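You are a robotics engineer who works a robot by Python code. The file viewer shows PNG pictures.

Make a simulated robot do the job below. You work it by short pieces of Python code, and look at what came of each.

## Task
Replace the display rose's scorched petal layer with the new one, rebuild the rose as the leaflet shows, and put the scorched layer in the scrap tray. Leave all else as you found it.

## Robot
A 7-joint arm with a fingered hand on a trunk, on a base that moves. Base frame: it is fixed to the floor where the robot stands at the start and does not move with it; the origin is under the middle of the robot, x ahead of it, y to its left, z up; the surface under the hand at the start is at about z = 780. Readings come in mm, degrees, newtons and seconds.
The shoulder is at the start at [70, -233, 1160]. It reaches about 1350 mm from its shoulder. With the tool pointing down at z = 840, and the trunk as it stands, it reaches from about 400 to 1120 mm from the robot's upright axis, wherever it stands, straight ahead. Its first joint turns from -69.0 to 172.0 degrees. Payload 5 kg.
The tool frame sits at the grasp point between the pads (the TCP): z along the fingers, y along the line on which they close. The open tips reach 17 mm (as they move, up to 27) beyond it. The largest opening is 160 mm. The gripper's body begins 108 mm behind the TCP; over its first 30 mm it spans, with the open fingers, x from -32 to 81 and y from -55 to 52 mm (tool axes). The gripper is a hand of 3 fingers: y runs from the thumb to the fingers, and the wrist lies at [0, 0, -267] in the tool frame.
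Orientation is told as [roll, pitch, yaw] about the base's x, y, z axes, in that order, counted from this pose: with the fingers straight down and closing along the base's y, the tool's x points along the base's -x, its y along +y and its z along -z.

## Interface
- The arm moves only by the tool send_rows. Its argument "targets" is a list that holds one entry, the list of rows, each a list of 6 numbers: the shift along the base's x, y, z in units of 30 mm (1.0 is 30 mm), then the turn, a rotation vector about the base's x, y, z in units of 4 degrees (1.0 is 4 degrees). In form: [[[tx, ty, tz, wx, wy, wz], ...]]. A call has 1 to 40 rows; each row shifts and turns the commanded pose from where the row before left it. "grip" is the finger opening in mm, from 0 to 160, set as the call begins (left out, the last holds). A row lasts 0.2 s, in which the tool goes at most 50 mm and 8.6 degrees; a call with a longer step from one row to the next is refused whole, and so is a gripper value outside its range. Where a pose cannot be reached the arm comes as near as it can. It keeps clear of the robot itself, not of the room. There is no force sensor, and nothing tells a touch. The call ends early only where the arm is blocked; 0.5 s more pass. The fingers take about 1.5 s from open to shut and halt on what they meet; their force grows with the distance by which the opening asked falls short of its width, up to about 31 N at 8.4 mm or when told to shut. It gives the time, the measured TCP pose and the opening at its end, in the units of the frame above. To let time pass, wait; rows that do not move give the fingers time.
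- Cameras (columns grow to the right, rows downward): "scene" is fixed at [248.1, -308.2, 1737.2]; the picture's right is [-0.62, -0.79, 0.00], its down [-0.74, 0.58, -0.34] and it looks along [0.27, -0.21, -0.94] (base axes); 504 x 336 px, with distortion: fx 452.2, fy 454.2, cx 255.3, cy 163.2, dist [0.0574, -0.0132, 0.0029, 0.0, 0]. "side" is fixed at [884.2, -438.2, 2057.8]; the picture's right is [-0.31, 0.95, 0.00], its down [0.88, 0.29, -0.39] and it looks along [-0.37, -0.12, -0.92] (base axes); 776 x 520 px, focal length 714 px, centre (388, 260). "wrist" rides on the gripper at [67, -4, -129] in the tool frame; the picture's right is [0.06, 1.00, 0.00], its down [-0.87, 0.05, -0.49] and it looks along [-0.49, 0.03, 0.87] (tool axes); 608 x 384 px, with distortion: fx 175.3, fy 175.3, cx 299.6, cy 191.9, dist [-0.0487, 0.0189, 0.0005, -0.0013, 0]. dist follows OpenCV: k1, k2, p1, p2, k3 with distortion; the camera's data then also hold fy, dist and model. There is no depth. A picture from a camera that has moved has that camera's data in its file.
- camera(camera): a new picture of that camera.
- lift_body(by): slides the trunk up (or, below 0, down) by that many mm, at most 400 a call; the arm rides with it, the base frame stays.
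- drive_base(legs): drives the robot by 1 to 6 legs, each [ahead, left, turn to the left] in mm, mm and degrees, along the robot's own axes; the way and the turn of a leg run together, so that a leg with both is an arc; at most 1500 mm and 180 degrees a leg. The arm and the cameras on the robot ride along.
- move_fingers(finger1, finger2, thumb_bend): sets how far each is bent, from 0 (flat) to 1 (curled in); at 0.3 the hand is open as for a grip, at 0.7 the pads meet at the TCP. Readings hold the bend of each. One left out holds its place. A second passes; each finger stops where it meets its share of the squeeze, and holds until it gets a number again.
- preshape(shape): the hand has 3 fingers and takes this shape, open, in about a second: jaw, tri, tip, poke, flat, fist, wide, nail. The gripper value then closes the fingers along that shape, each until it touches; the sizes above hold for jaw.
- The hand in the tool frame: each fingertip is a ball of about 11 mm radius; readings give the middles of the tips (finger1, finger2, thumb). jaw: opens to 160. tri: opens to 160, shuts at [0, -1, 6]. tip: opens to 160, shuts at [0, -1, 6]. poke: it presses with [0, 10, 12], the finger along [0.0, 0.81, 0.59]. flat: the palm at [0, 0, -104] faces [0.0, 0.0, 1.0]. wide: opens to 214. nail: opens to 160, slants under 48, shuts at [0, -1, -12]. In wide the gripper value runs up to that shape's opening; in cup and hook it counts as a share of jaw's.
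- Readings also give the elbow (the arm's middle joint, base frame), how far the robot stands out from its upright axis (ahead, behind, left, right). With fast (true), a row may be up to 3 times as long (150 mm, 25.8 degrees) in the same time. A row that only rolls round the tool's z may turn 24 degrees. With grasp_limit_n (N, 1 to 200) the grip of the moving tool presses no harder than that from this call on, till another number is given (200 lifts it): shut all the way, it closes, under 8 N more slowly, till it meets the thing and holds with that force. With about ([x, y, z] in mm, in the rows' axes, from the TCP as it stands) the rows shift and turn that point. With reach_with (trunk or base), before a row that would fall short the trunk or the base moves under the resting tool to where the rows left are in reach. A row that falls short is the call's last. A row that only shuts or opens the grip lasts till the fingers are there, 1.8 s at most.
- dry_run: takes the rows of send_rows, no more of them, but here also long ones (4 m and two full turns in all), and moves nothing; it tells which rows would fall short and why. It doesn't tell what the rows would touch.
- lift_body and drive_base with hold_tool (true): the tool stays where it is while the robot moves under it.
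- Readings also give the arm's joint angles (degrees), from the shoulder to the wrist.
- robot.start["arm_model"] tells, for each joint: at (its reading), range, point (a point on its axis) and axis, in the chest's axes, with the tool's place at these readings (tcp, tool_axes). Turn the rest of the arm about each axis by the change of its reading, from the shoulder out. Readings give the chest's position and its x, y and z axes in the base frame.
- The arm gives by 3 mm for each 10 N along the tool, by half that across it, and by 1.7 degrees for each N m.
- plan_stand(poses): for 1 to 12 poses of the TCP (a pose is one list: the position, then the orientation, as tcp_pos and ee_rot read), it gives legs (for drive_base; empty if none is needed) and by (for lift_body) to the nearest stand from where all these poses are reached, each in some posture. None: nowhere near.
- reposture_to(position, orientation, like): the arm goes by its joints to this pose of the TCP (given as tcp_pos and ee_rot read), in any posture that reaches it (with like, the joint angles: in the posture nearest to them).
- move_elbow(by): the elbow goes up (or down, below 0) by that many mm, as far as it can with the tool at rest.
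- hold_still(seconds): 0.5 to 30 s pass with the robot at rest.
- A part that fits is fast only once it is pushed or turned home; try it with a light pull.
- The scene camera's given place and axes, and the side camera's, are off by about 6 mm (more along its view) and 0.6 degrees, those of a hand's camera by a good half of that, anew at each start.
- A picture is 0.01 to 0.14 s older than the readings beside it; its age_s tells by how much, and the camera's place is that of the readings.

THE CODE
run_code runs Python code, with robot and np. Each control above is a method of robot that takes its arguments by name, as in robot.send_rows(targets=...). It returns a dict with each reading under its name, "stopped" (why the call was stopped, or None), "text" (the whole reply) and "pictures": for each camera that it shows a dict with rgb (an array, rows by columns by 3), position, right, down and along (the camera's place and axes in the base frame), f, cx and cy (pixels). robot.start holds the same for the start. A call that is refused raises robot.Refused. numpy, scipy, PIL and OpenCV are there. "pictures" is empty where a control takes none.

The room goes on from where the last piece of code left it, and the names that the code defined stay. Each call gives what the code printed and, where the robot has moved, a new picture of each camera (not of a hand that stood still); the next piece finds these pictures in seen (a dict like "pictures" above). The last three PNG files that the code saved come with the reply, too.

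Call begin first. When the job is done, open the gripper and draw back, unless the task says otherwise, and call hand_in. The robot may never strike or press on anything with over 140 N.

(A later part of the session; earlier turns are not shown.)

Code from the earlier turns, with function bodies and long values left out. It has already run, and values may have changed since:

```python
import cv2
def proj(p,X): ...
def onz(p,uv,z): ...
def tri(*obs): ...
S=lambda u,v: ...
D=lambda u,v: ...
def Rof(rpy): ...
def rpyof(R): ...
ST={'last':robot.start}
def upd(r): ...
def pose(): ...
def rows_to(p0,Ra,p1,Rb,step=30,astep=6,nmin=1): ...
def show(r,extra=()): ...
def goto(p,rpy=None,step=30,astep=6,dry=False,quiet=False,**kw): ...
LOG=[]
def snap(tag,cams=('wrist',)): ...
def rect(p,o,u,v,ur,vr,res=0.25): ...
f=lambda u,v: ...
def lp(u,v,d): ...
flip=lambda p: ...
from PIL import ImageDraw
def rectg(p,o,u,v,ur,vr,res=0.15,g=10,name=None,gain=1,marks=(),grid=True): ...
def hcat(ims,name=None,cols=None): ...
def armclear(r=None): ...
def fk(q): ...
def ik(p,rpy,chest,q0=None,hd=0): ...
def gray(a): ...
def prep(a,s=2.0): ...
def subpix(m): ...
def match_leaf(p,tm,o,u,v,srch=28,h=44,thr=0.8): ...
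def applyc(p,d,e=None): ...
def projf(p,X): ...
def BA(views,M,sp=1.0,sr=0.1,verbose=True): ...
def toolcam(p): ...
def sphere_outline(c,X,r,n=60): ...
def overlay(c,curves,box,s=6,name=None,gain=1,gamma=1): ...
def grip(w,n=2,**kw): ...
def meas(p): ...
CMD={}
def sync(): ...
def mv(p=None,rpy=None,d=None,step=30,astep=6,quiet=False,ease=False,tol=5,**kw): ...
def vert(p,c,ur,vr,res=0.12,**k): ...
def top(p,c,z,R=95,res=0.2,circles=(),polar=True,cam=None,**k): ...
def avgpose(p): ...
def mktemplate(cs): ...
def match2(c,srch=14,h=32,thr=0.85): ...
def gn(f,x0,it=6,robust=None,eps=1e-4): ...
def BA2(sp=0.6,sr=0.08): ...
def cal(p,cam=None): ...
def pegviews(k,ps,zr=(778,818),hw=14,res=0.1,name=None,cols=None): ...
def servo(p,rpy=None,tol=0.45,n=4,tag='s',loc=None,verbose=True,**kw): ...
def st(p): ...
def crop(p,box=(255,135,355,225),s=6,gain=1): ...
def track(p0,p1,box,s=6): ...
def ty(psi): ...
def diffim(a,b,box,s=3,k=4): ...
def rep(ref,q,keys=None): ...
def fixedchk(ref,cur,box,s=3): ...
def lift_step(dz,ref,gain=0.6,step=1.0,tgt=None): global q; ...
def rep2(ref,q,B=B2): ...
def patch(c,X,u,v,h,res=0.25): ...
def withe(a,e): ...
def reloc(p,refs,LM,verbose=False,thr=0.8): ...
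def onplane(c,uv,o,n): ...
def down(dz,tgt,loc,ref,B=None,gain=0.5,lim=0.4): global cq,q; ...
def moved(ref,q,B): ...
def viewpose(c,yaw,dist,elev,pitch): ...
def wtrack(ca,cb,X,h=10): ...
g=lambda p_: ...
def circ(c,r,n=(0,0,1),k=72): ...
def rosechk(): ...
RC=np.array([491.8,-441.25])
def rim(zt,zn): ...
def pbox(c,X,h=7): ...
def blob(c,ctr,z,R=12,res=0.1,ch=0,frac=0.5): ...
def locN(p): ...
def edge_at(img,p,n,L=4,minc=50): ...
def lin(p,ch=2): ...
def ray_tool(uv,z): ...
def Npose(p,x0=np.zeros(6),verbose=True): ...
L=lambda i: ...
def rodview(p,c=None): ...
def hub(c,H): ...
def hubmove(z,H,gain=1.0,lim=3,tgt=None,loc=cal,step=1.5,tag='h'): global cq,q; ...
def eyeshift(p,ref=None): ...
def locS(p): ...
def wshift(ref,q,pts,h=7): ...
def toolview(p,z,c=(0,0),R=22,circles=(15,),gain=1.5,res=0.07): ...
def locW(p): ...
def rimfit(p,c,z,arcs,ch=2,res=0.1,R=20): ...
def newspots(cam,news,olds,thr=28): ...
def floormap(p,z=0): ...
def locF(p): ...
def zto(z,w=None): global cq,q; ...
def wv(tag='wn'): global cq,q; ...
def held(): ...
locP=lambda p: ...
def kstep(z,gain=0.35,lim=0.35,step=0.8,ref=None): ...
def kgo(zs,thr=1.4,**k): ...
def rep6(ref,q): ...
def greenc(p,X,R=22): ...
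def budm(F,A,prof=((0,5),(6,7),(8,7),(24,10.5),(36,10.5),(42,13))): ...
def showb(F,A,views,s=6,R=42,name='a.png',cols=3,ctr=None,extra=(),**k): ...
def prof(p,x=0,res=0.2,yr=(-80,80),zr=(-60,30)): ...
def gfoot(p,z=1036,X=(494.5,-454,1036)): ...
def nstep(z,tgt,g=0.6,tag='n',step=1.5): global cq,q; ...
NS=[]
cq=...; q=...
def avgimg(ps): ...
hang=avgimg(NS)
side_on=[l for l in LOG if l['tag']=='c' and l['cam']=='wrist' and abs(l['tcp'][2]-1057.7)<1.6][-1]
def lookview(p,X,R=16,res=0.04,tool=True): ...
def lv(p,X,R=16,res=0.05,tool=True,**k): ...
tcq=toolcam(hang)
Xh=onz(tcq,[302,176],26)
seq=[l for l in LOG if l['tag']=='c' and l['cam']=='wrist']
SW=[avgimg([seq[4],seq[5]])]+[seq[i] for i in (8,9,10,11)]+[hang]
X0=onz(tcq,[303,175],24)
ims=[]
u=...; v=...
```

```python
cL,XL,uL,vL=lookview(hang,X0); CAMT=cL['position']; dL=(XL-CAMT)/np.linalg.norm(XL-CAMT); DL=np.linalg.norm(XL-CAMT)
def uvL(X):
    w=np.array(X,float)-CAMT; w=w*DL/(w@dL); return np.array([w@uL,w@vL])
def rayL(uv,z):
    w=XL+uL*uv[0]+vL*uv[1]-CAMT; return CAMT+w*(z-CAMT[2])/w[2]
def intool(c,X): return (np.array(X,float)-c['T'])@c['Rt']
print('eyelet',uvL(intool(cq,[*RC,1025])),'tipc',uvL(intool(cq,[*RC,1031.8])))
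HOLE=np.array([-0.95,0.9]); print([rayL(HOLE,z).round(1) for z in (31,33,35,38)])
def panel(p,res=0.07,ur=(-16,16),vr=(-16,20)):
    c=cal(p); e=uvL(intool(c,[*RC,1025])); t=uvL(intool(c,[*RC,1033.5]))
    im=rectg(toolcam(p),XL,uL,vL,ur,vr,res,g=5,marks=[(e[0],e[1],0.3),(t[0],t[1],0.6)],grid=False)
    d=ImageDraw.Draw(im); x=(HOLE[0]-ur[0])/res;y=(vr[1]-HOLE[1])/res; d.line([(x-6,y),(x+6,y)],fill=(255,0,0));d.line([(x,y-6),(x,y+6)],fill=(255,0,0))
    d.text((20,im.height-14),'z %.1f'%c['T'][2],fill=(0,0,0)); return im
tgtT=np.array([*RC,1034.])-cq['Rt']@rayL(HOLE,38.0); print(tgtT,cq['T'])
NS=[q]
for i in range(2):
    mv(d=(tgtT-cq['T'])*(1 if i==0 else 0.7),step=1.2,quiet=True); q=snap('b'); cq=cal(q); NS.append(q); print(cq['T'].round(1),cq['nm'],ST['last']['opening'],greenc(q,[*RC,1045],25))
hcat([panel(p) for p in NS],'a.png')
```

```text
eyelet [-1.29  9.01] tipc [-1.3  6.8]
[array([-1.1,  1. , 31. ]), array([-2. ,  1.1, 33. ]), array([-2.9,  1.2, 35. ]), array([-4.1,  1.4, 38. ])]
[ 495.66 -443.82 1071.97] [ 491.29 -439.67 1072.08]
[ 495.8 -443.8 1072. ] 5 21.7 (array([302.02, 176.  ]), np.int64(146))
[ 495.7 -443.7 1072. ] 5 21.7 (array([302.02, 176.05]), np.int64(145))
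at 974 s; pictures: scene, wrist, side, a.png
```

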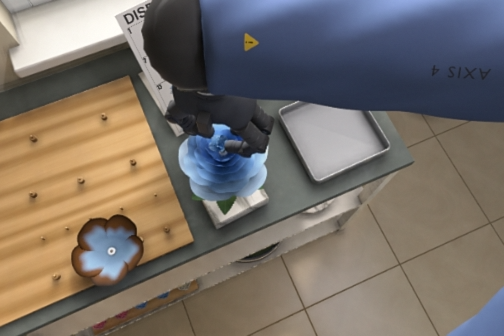

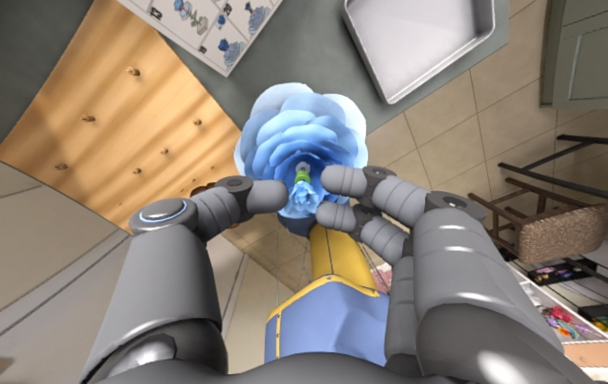

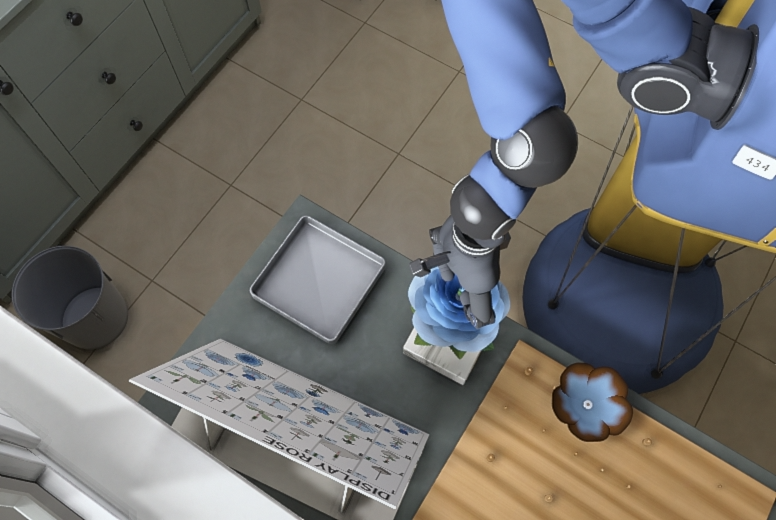

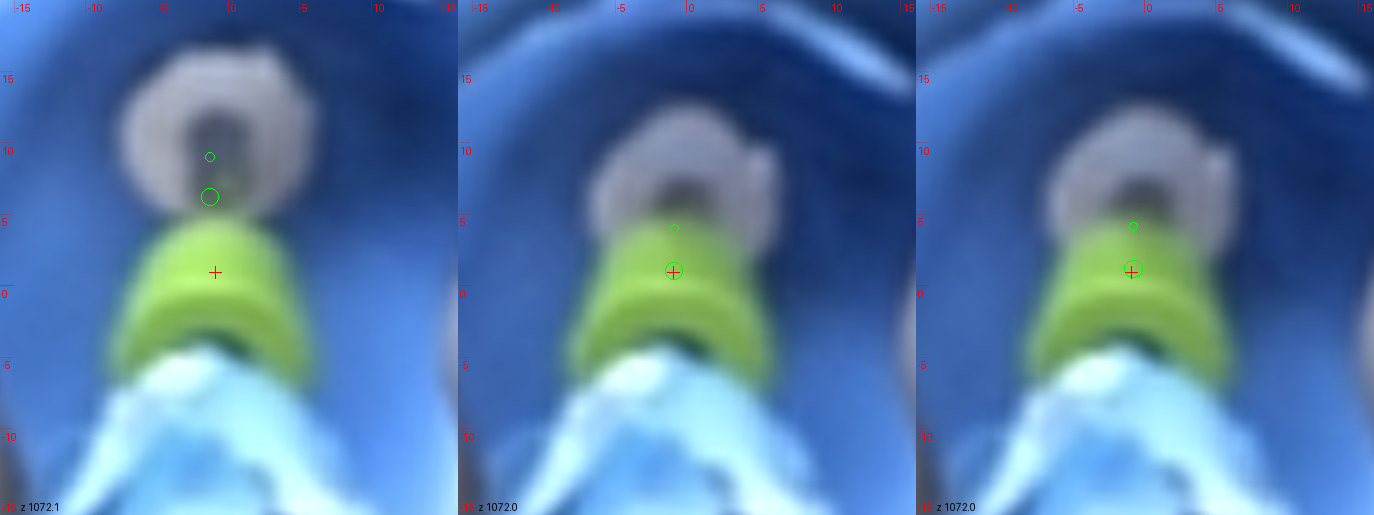

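```python
RB=RC+(cq['Rt']@(0.6*uL))[:2]; print(RB)
FB=(292,166,312,186)
def footshift(p,ref=hang):
    def g(x):
        a=x['rgb'].astype(np.float32); return np.clip(a[...,1]-a[...,2],-10,60)
    A=cv2.resize(g(ref)[FB[1]:FB[3],FB[0]:FB[2]],None,fx=4,fy=4,interpolation=cv2.INTER_CUBIC); B=cv2.resize(g(p)[FB[1]-7:FB[3]+7,FB[0]-7:FB[2]+7],None,fx=4,fy=4,interpolation=cv2.INTER_CUBIC)
    r=subpix(cv2.matchTemplate(B,A,cv2.TM_CCOEFF_NORMED)); return None if r is None else np.array([r[0]/4-7,r[1]/4-7,r[2]]).round(2)
def bstep(z,X,g=0.8,step=0.8,lim=1.5):
    """X: point in the tool frame to be held on the rod's axis"""
    global q,cq
    e=np.clip((RB-(cq['T']+cq['Rt']@X)[:2])*g,-lim,lim); mv(d=[e[0],e[1],z-cq['T'][2]],step=step,quiet=True); q=snap('b'); cq=cal(q); r=ST['last']
    print('z',cq['T'][2].round(1),'rod in tool',intool(cq,[*RB,1034]).round(1),'want',np.round(X[:2],1),'cmd-T',(CMD['p']-cq['T']).round(1),'nm',cq['nm'],r['opening'],r['fingertips'],'foot',footshift(q)); return q
NS=[q]
for z in (1070.5,1069):
    NS.append(bstep(z,rayL(HOLE,z-1034),g=1))
hcat([panel(p) for p in NS],'a.png')
```

```text
[ 491.36 -441.66]
z 1071.2 rod in tool [-2.9  1.  37.2] want [-3.5  1.3] cmd-T [-0.9 -1.3 -0.6] nm 5 21.7 [[15.2, 21.1, -12.6], [-15.4, 21.2, -11.8], [-0.9, -22.3, -13.1]] foot [ 0.07 -0.    0.99]
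z 1068.6 rod in tool [-3.2  1.2 34.7] want [-2.9  1.2] cmd-T [-1.1 -1.  -0.3] nm 5 21.7 [[15.2, 21.1, -12.6], [-15.4, 21.2, -11.8], [-0.9, -22.3, -13.1]] foot [0.11 0.03 0.99]
at 976 s; pictures: scene, wrist, side, a.png
```

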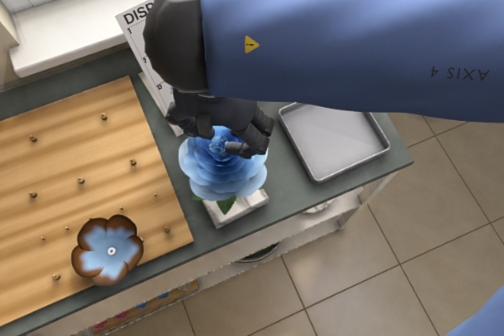

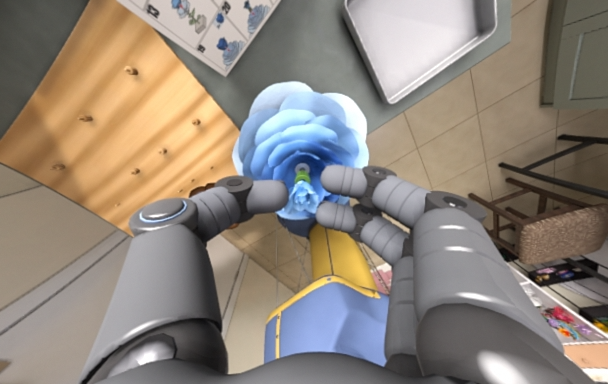

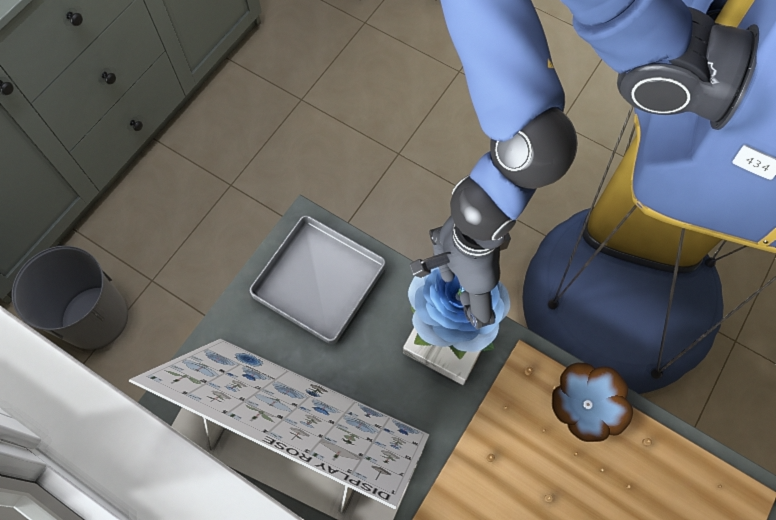

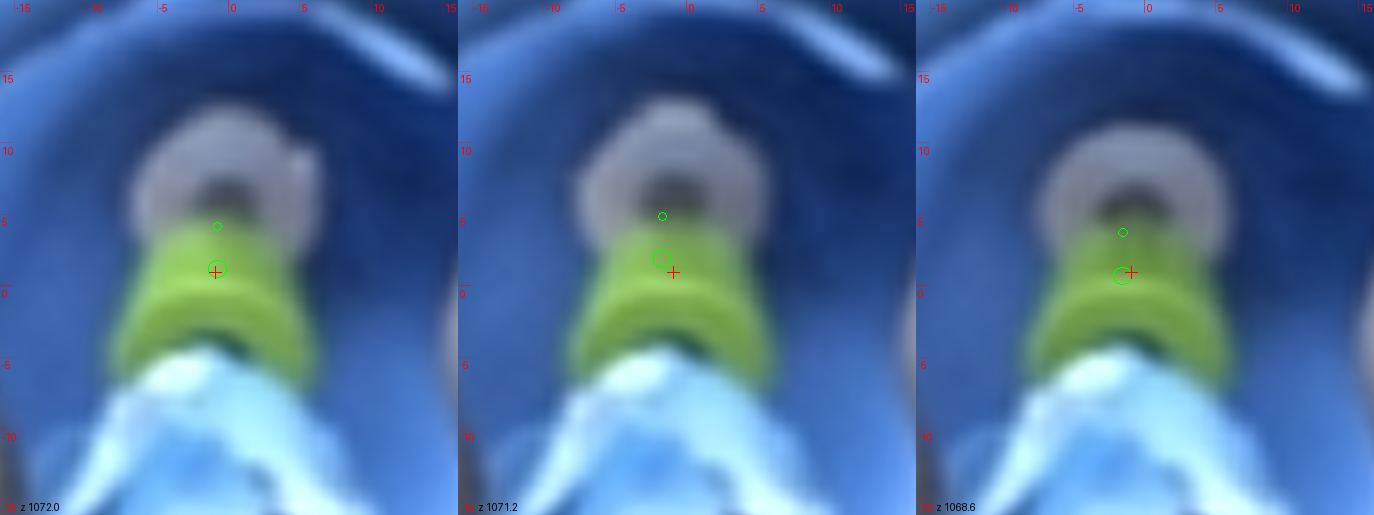

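```python
NS=[q]
NS.append(bstep(1067.2,np.array([-2.2,1.1,33.2]),g=0.9))
NS.append(bstep(1065.8,np.array([-2.0,1.0,31.8]),g=0.7))
hcat([panel(p) for p in NS],'a.png')
```

```text
z 1067.3 rod in tool [-2.8  1.3 33.3] want [-2.2  1.1] cmd-T [-1.6 -0.7 -0.3] nm 5 21.6 [[15.2, 21.1, -12.6], [-15.4, 21.2, -11.8], [-0.9, -22.3, -13.1]] foot [ 0.43 -0.19  0.99]
z 1066.2 rod in tool [-2.2  0.6 32.2] want [-2.  1.] cmd-T [-1.2 -0.5 -0.8] nm 5 21.7 [[15.2, 21.1, -12.6], [-15.4, 21.2, -11.8], [-0.9, -22.3, -13.1]] foot [-0.43 -0.65  0.96]
at 978 s; pictures: scene, wrist, side, a.png
```

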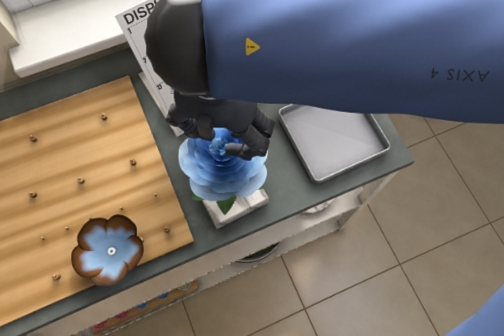

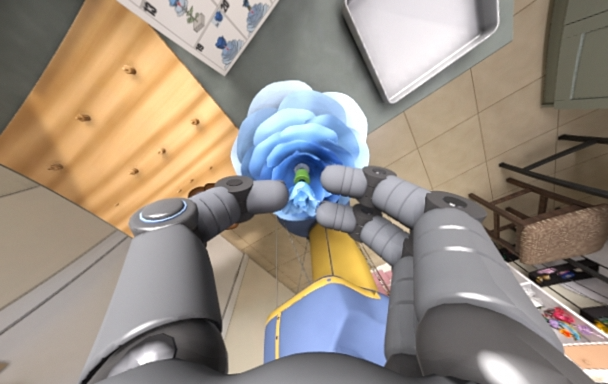

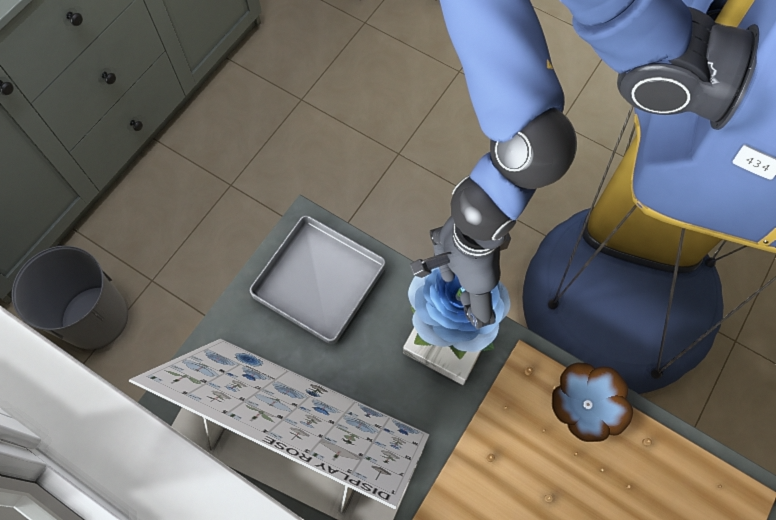

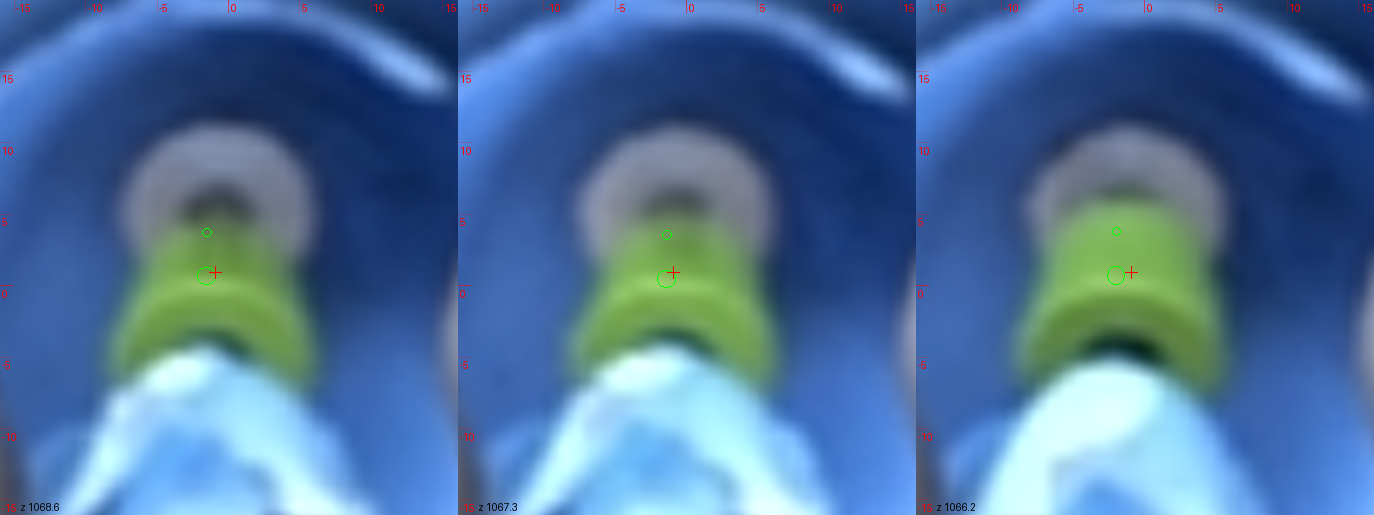

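```python
hcat([panel(p,res=0.11,ur=(-25,25),vr=(-48,20)) for p in NS],'a.png')
hcat([crop(p,(260,150,360,240),4.6) for p in NS],'b.png')
```

```text
at 978 s; pictures: a.png, b.png
```

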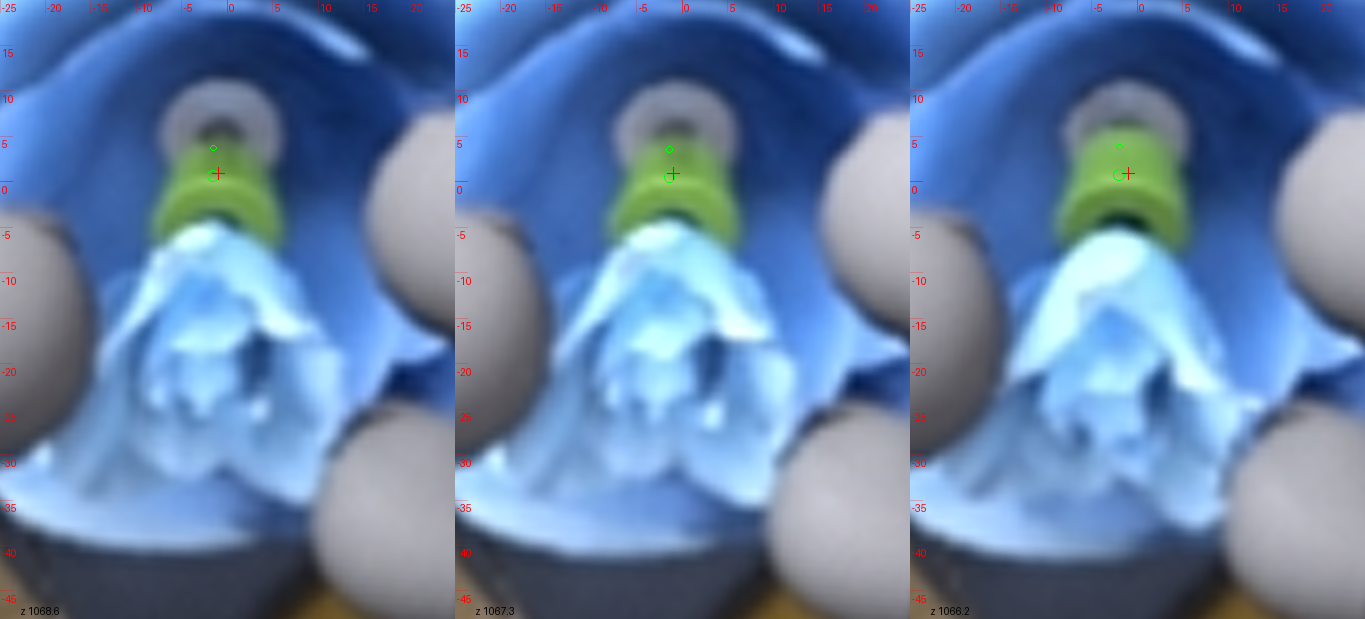

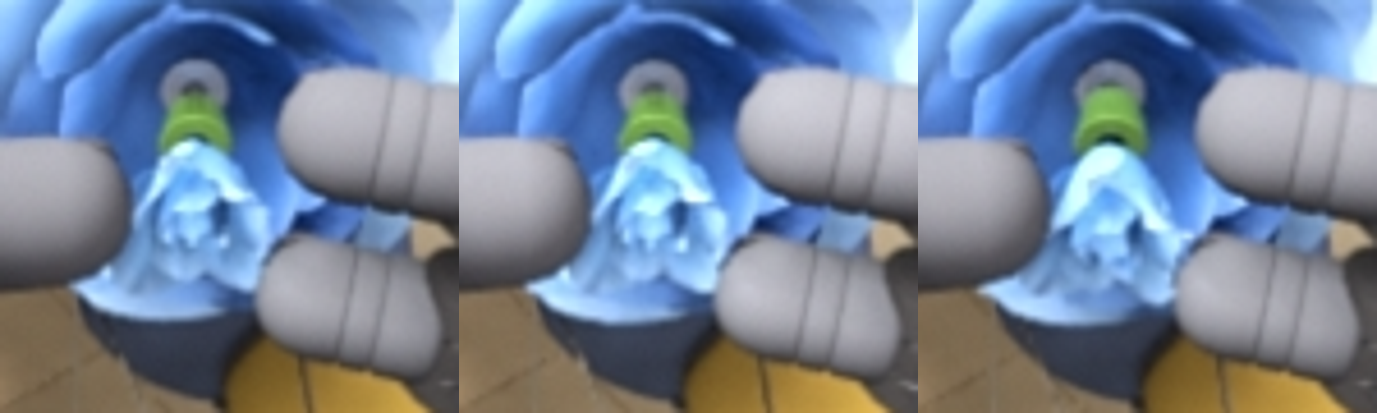

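```python
NS=[q]
for z in (1067.5,1069,1071):
    NS.append(bstep(z,np.array([-2.2,0.8,32]),g=0.0))
hcat([panel(p,res=0.145,ur=(-25,25),vr=(-48,20)) for p in NS],'a.png')
```

```text
z 1066.6 rod in tool [-2.8  0.2 32.6] want [-2.2  0.8] cmd-T [-1.2  0.2  0.1] nm 5 21.7 [[15.2, 21.1, -12.6], [-15.4, 21.2, -11.8], [-0.9, -22.3, -13.1]] foot [-0.58 -0.32  0.96]
z 1070.2 rod in tool [-2.3  1.1 36.2] want [-2.2  0.8] cmd-T [-1.7 -0.6 -1.1] nm 5 21.6 [[15.2, 21.1, -12.6], [-15.4, 21.2, -11.8], [-0.9, -22.3, -13.1]] foot [-1.19  0.33  0.91]
z 1070.5 rod in tool [-2.2  0.8 36.5] want [-2.2  0.8] cmd-T [-1.3 -0.6 -0.6] nm 5 21.6 [[15.2, 21.1, -12.6], [-15.4, 21.2, -11.8], [-0.9, -22.3, -13.1]] foot [-1.45 -0.29  0.93]
at 980 s; pictures: scene, wrist, side, a.png
```

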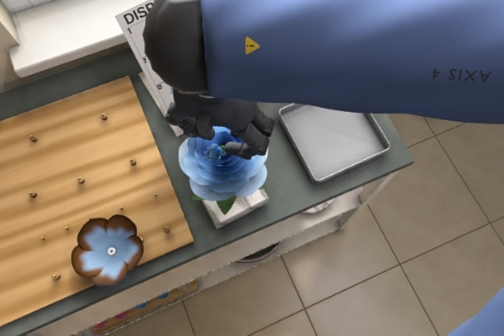

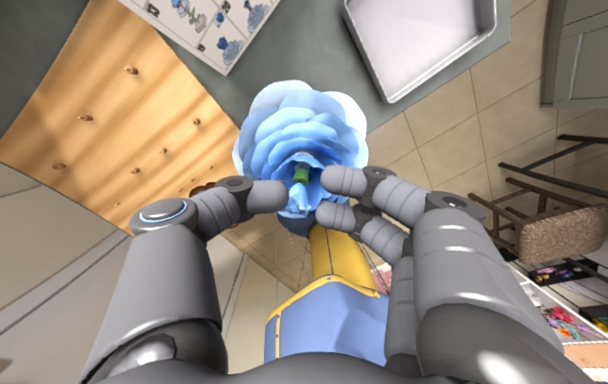

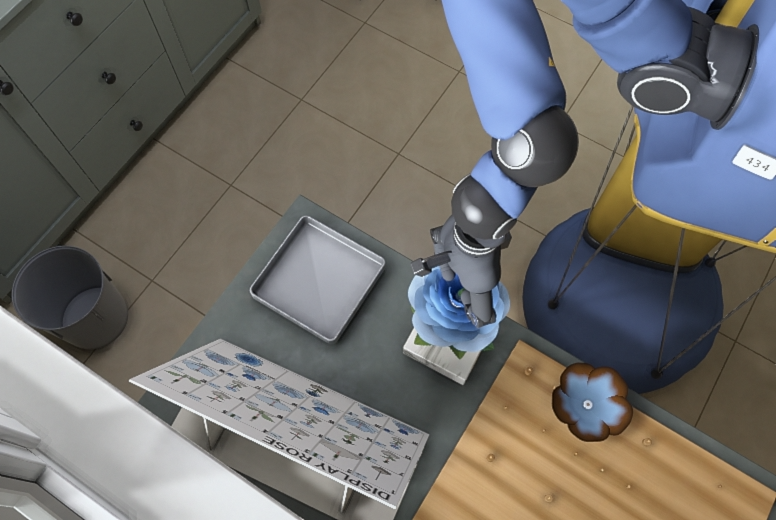

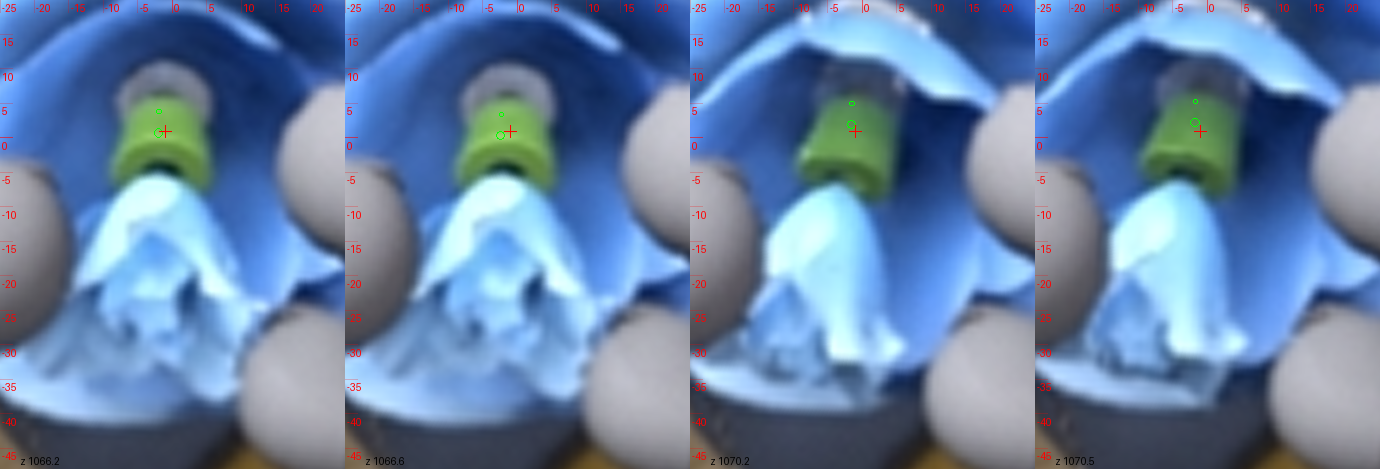

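```python
pp=snap('d',('wrist','scene','side')); q=pp['wrist']; cq=cal(q); st(q)
hcat([crop(NS[1],(245,130,365,240),5.7),crop(q,(245,130,365,240),5.7),crop(pp['side'],(425,265,495,329),9.8),crop(pp['scene'],(190,120,260,184),9.8)],'a.png',2)
```

```text
[ 493.58 -443.   1070.41] [  0.29  -0.35 125.9 ] nm 5 open 21.6 [[15.2, 21.1, -12.6], [-15.4, 21.2, -11.8], [-0.9, -22.3, -13.1]] [0.7, 0.7, 0.56]
at 983 s; pictures: a.png
```

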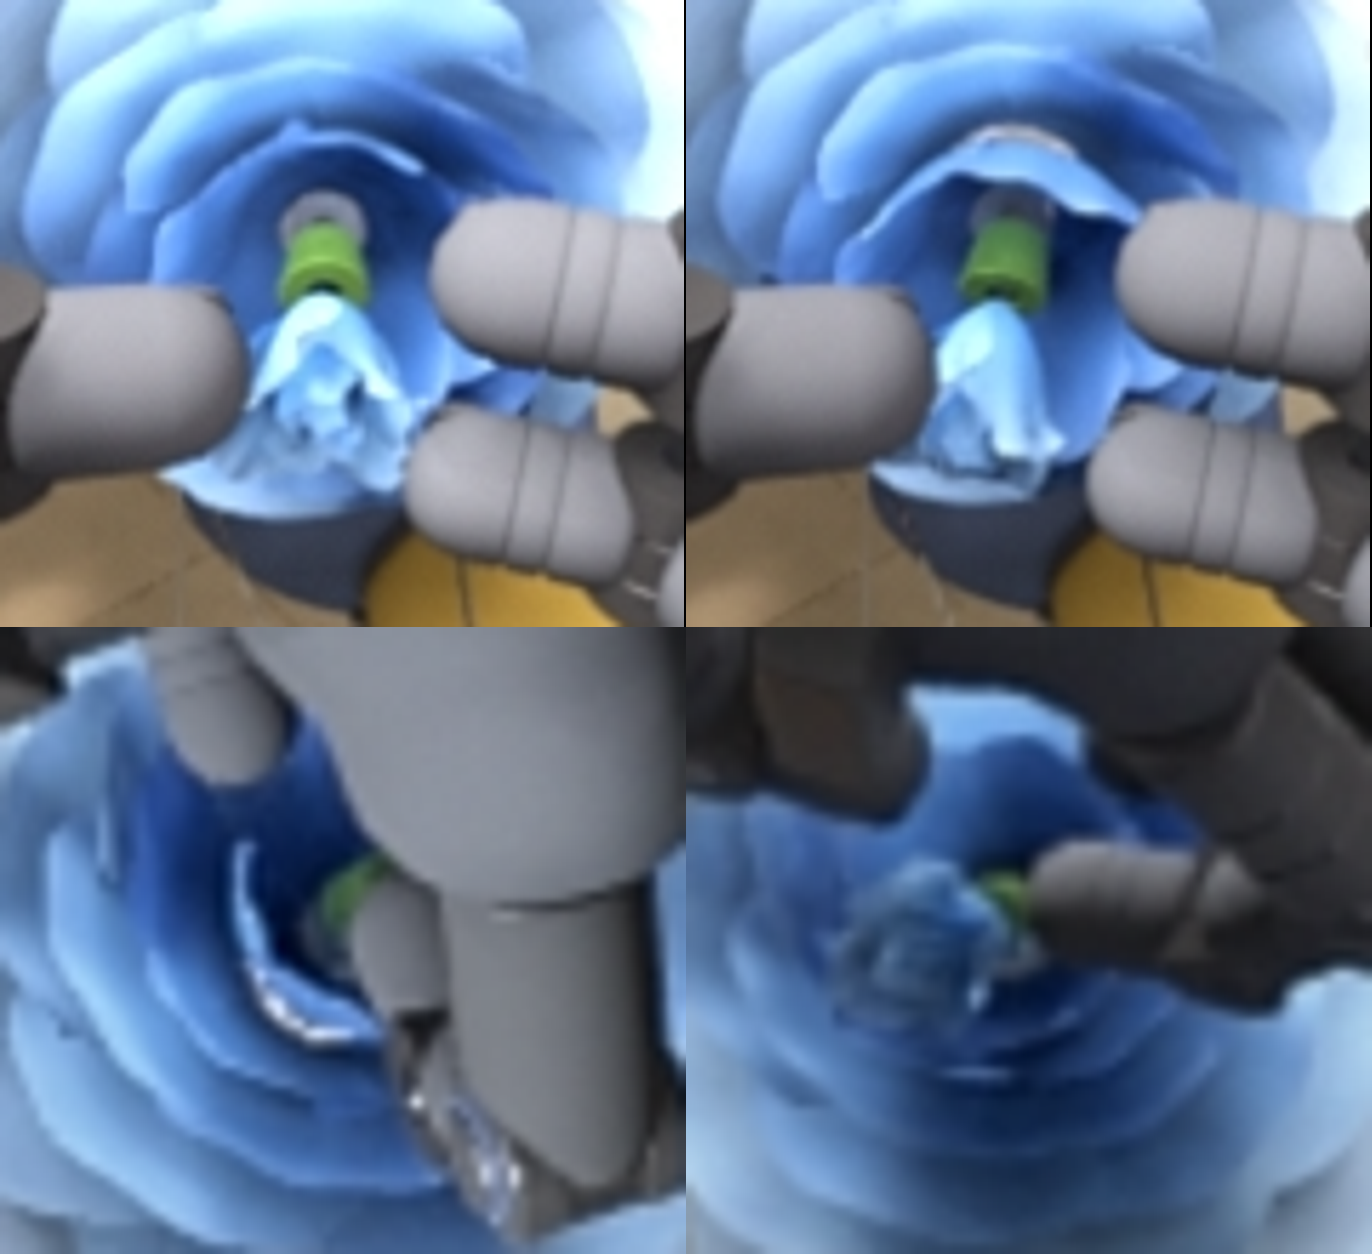

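```python
NS=[q]
for w in (26,31,38,46):
    r=grip(w,5); q=snap('c'); cq=cal(q); NS.append(q); print(w,r['opening'],r['fingertips'])
hcat([crop(p,(245,130,365,240),3.8) for p in NS],'a.png',3)
```

```text
26 25.4 [[14.8, 22.9, -11.9], [-15.4, 24.2, -12.5], [0.2, -25.0, -12.8]]
31 30.0 [[14.5, 26.0, -12.3], [-15.0, 26.0, -12.3], [-0.6, -26.6, -12.6]]
38 35.9 [[15.0, 30.2, -11.5], [-15.8, 29.5, -11.5], [0.0, -31.0, -13.3]]
46 47.6 [[14.4, 33.6, -12.6], [-14.2, 33.3, -11.7], [-0.1, -35.0, -12.9]]
at 990 s; pictures: scene, wrist, side, a.png
```

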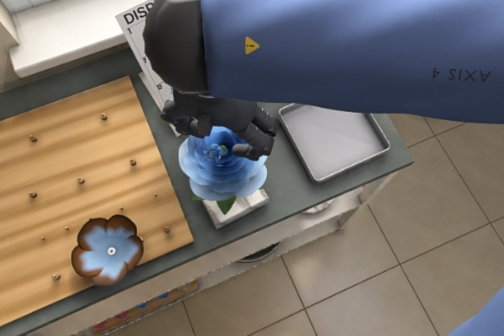

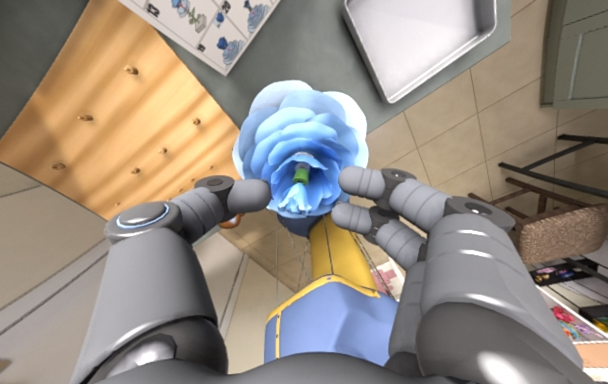

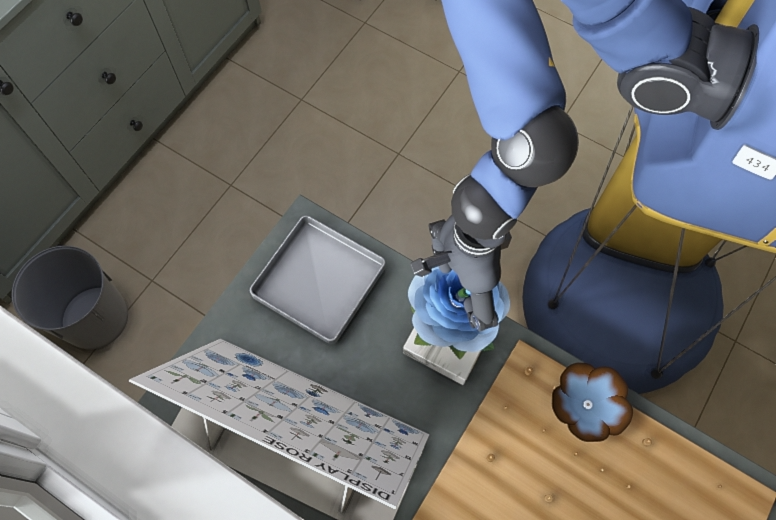

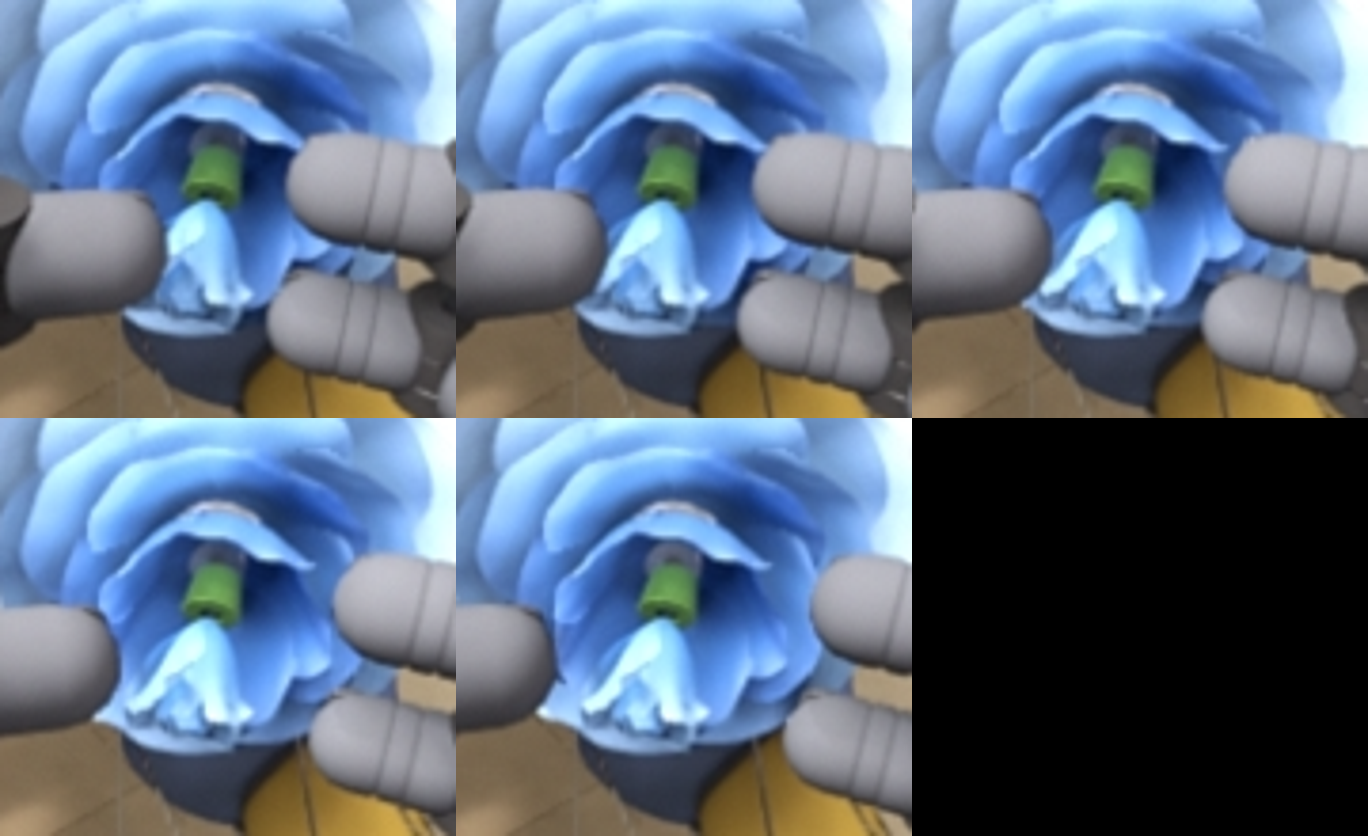

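```python
V2={'n':q}
mv(d=[0,0,55],step=8,quiet=True)
grip(120,4)
mv([494,-438,1125],rpy=[0,-28,57],quiet=True,ease=True); V2['o57']=snap('v')
mv([494,-442,1125],rpy=[0,-28,0],quiet=True,ease=True); V2['o0']=snap('v')
mv([548.6,-444.4,1115],rpy=[0,0,0],quiet=True,ease=True); V2['ov']=snap('v')
for k in V2: print(k,cal(V2[k])['T'].round(1),cal(V2[k])['nm'])
A2=np.array([np.cos(np.radians(103))*0.5,np.sin(np.radians(103))*0.5,0.866]); F2=np.array([*RB,1032.5])
showb(F2,A2,list(V2.values()),s=7.5,cols=2,prof=((0,5.3),(11.5,7.2),(30,11),(42,14)))
```

```text
n [ 493.7 -442.9 1070.4] 5
o57 [ 493.9 -438.1 1125.8] 53
o0 [ 494.  -442.  1124.9] 93
ov [ 549.5 -444.4 1115.3] 74
at 1005 s; pictures: scene, wrist, side, a.png
```

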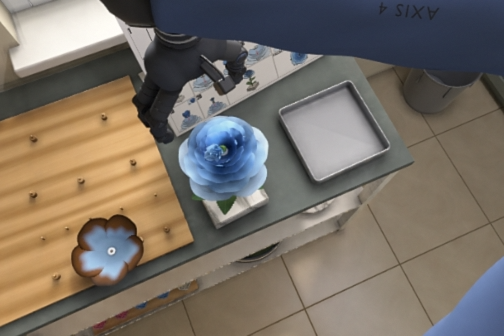

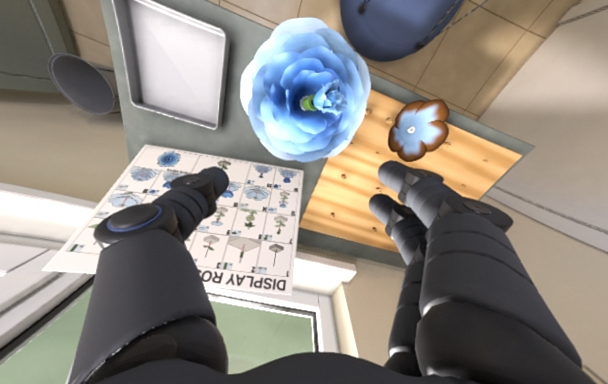

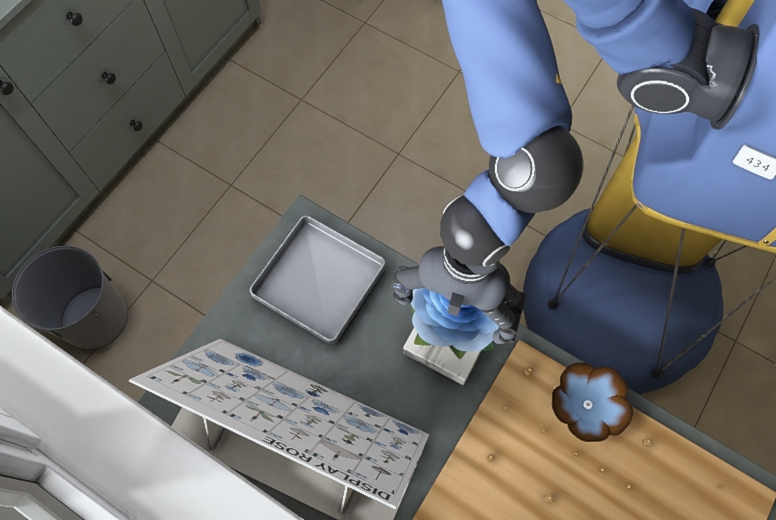

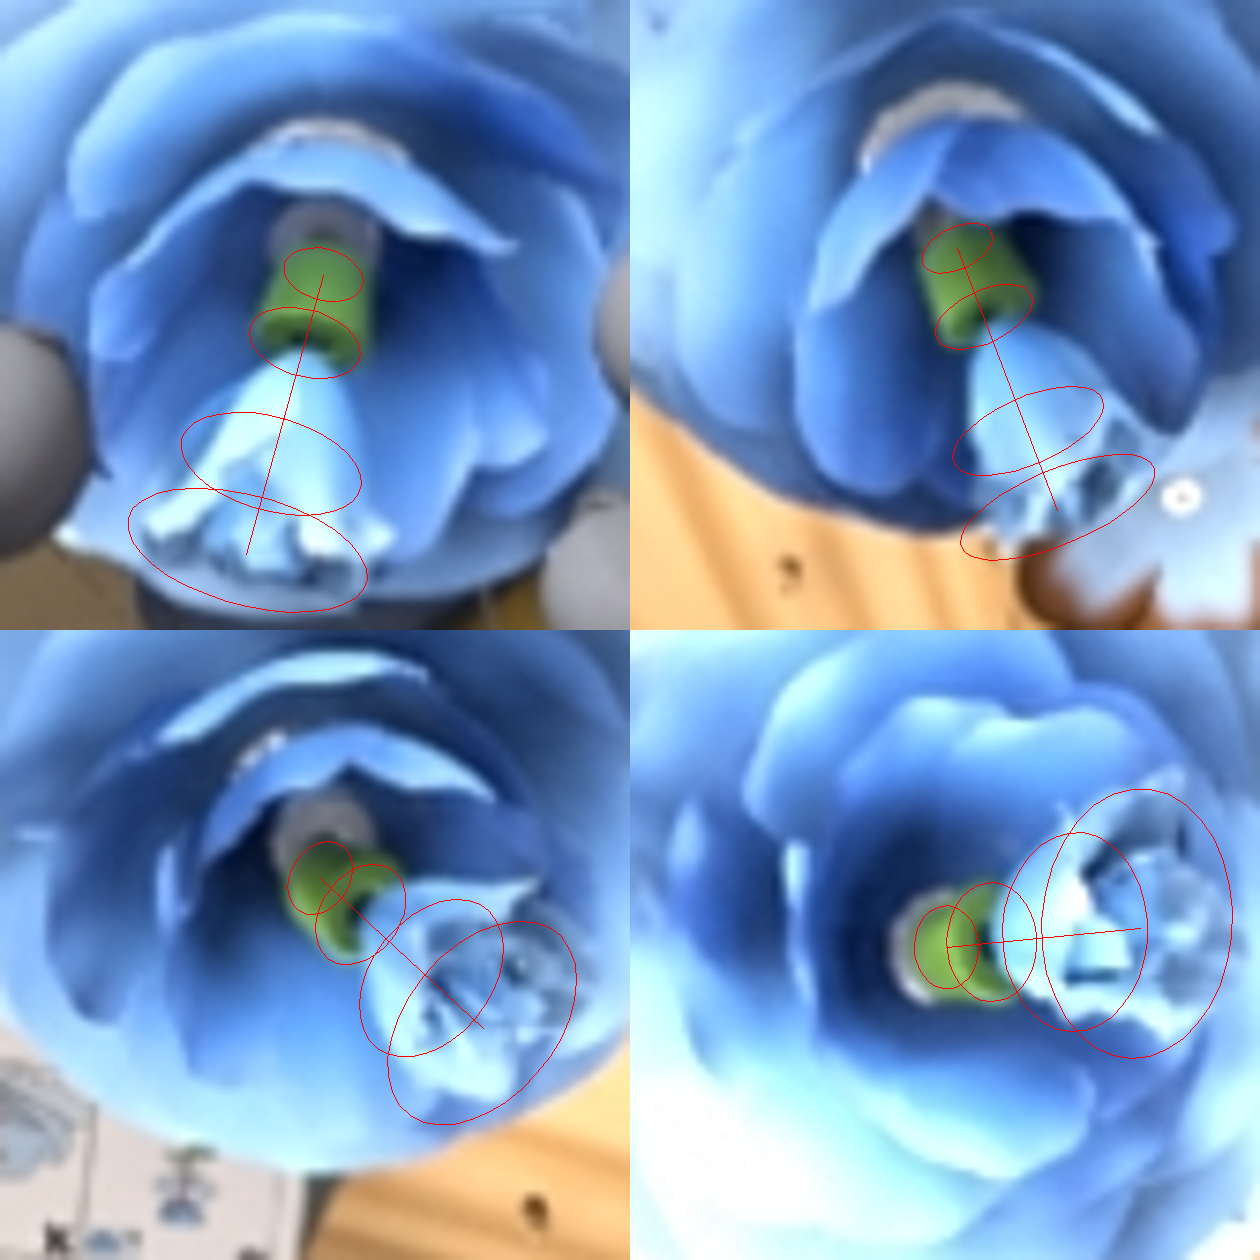

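```python
mv([500,-430,1125],rpy=[0,0,60],quiet=True,ease=True)
sA=np.array([np.cos(np.radians(105)),np.sin(np.radians(105))]); F2=np.array([*RB,1031.5]); A2=np.r_[sA*0.5,0.866]
PB=RB+16*sA; print(PB)
mv([PB[0],PB[1],1110],rpy=[0,0,126],quiet=True,ease=True)
r=grip(44,10,grasp_limit_n=6); print(r['opening'],r['fingertips'])
mv(d=[0,0,-20],step=8,quiet=True); q=snap('n'); cq=cal(q); NS=[]
for z in (1080,1072,1066,1062):
    NS.append(nstep(z,PB,g=0.8,step=3))
def ovl(p,box=(240,125,380,255),s=4.6,F=None,A=None):
    return overlay(cal(p),budm(F2 if F is None else F,A2 if A is None else A,prof=((0,5.3),(11.5,7.2),(32,11.5))),box,s)
hcat([ovl(p) for p in NS],'a.png',2)
```

```text
[ 487.22 -426.2 ]
42.8 [[15.3, 31.4, -11.0], [-16.2, 32.4, -11.8], [0.0, -33.8, -13.6]]
T [ 487.5 -426.3 1081.2] cmd-T [-1.  -1.4 -0.9] [  0.1  -0.3 125.8] nm 3 42.8 [[15.3, 31.4, -11.0], [-16.2, 32.4, -11.8], [0.0, -33.8, -13.6]] (array([ 491.8, -441.3, 1036. ]), np.int64(103))
T [ 486.7 -426.2 1072.1] cmd-T [-0.4 -1.4 -1. ] [  0.1  -0.3 125.9] nm 3 42.8 [[15.3, 31.4, -11.0], [-16.2, 32.4, -11.8], [0.0, -33.8, -13.6]] (array([ 491.6, -442. , 1036. ]), np.int64(109))
T [ 486.  -427.2 1066.3] cmd-T [ 0.8 -0.3 -1.3] [  0.1  -0.3 126. ] nm 3 42.8 [[15.3, 31.4, -11.0], [-16.2, 32.4, -11.8], [0.0, -33.8, -13.6]] (array([ 491.1, -442.7, 1036. ]), np.int64(117))
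T [ 488.1 -426.3 1060. ] cmd-T [-0.3 -0.5  0.7] [  0.1  -0.4 125.9] nm 3 42.8 [[15.3, 31.4, -11.0], [-16.2, 32.4, -11.8], [0.0, -33.8, -13.6]] (array([ 491.9, -442.7, 1036. ]), np.int64(116))
at 1022 s; pictures: scene, wrist, side, a.png
```

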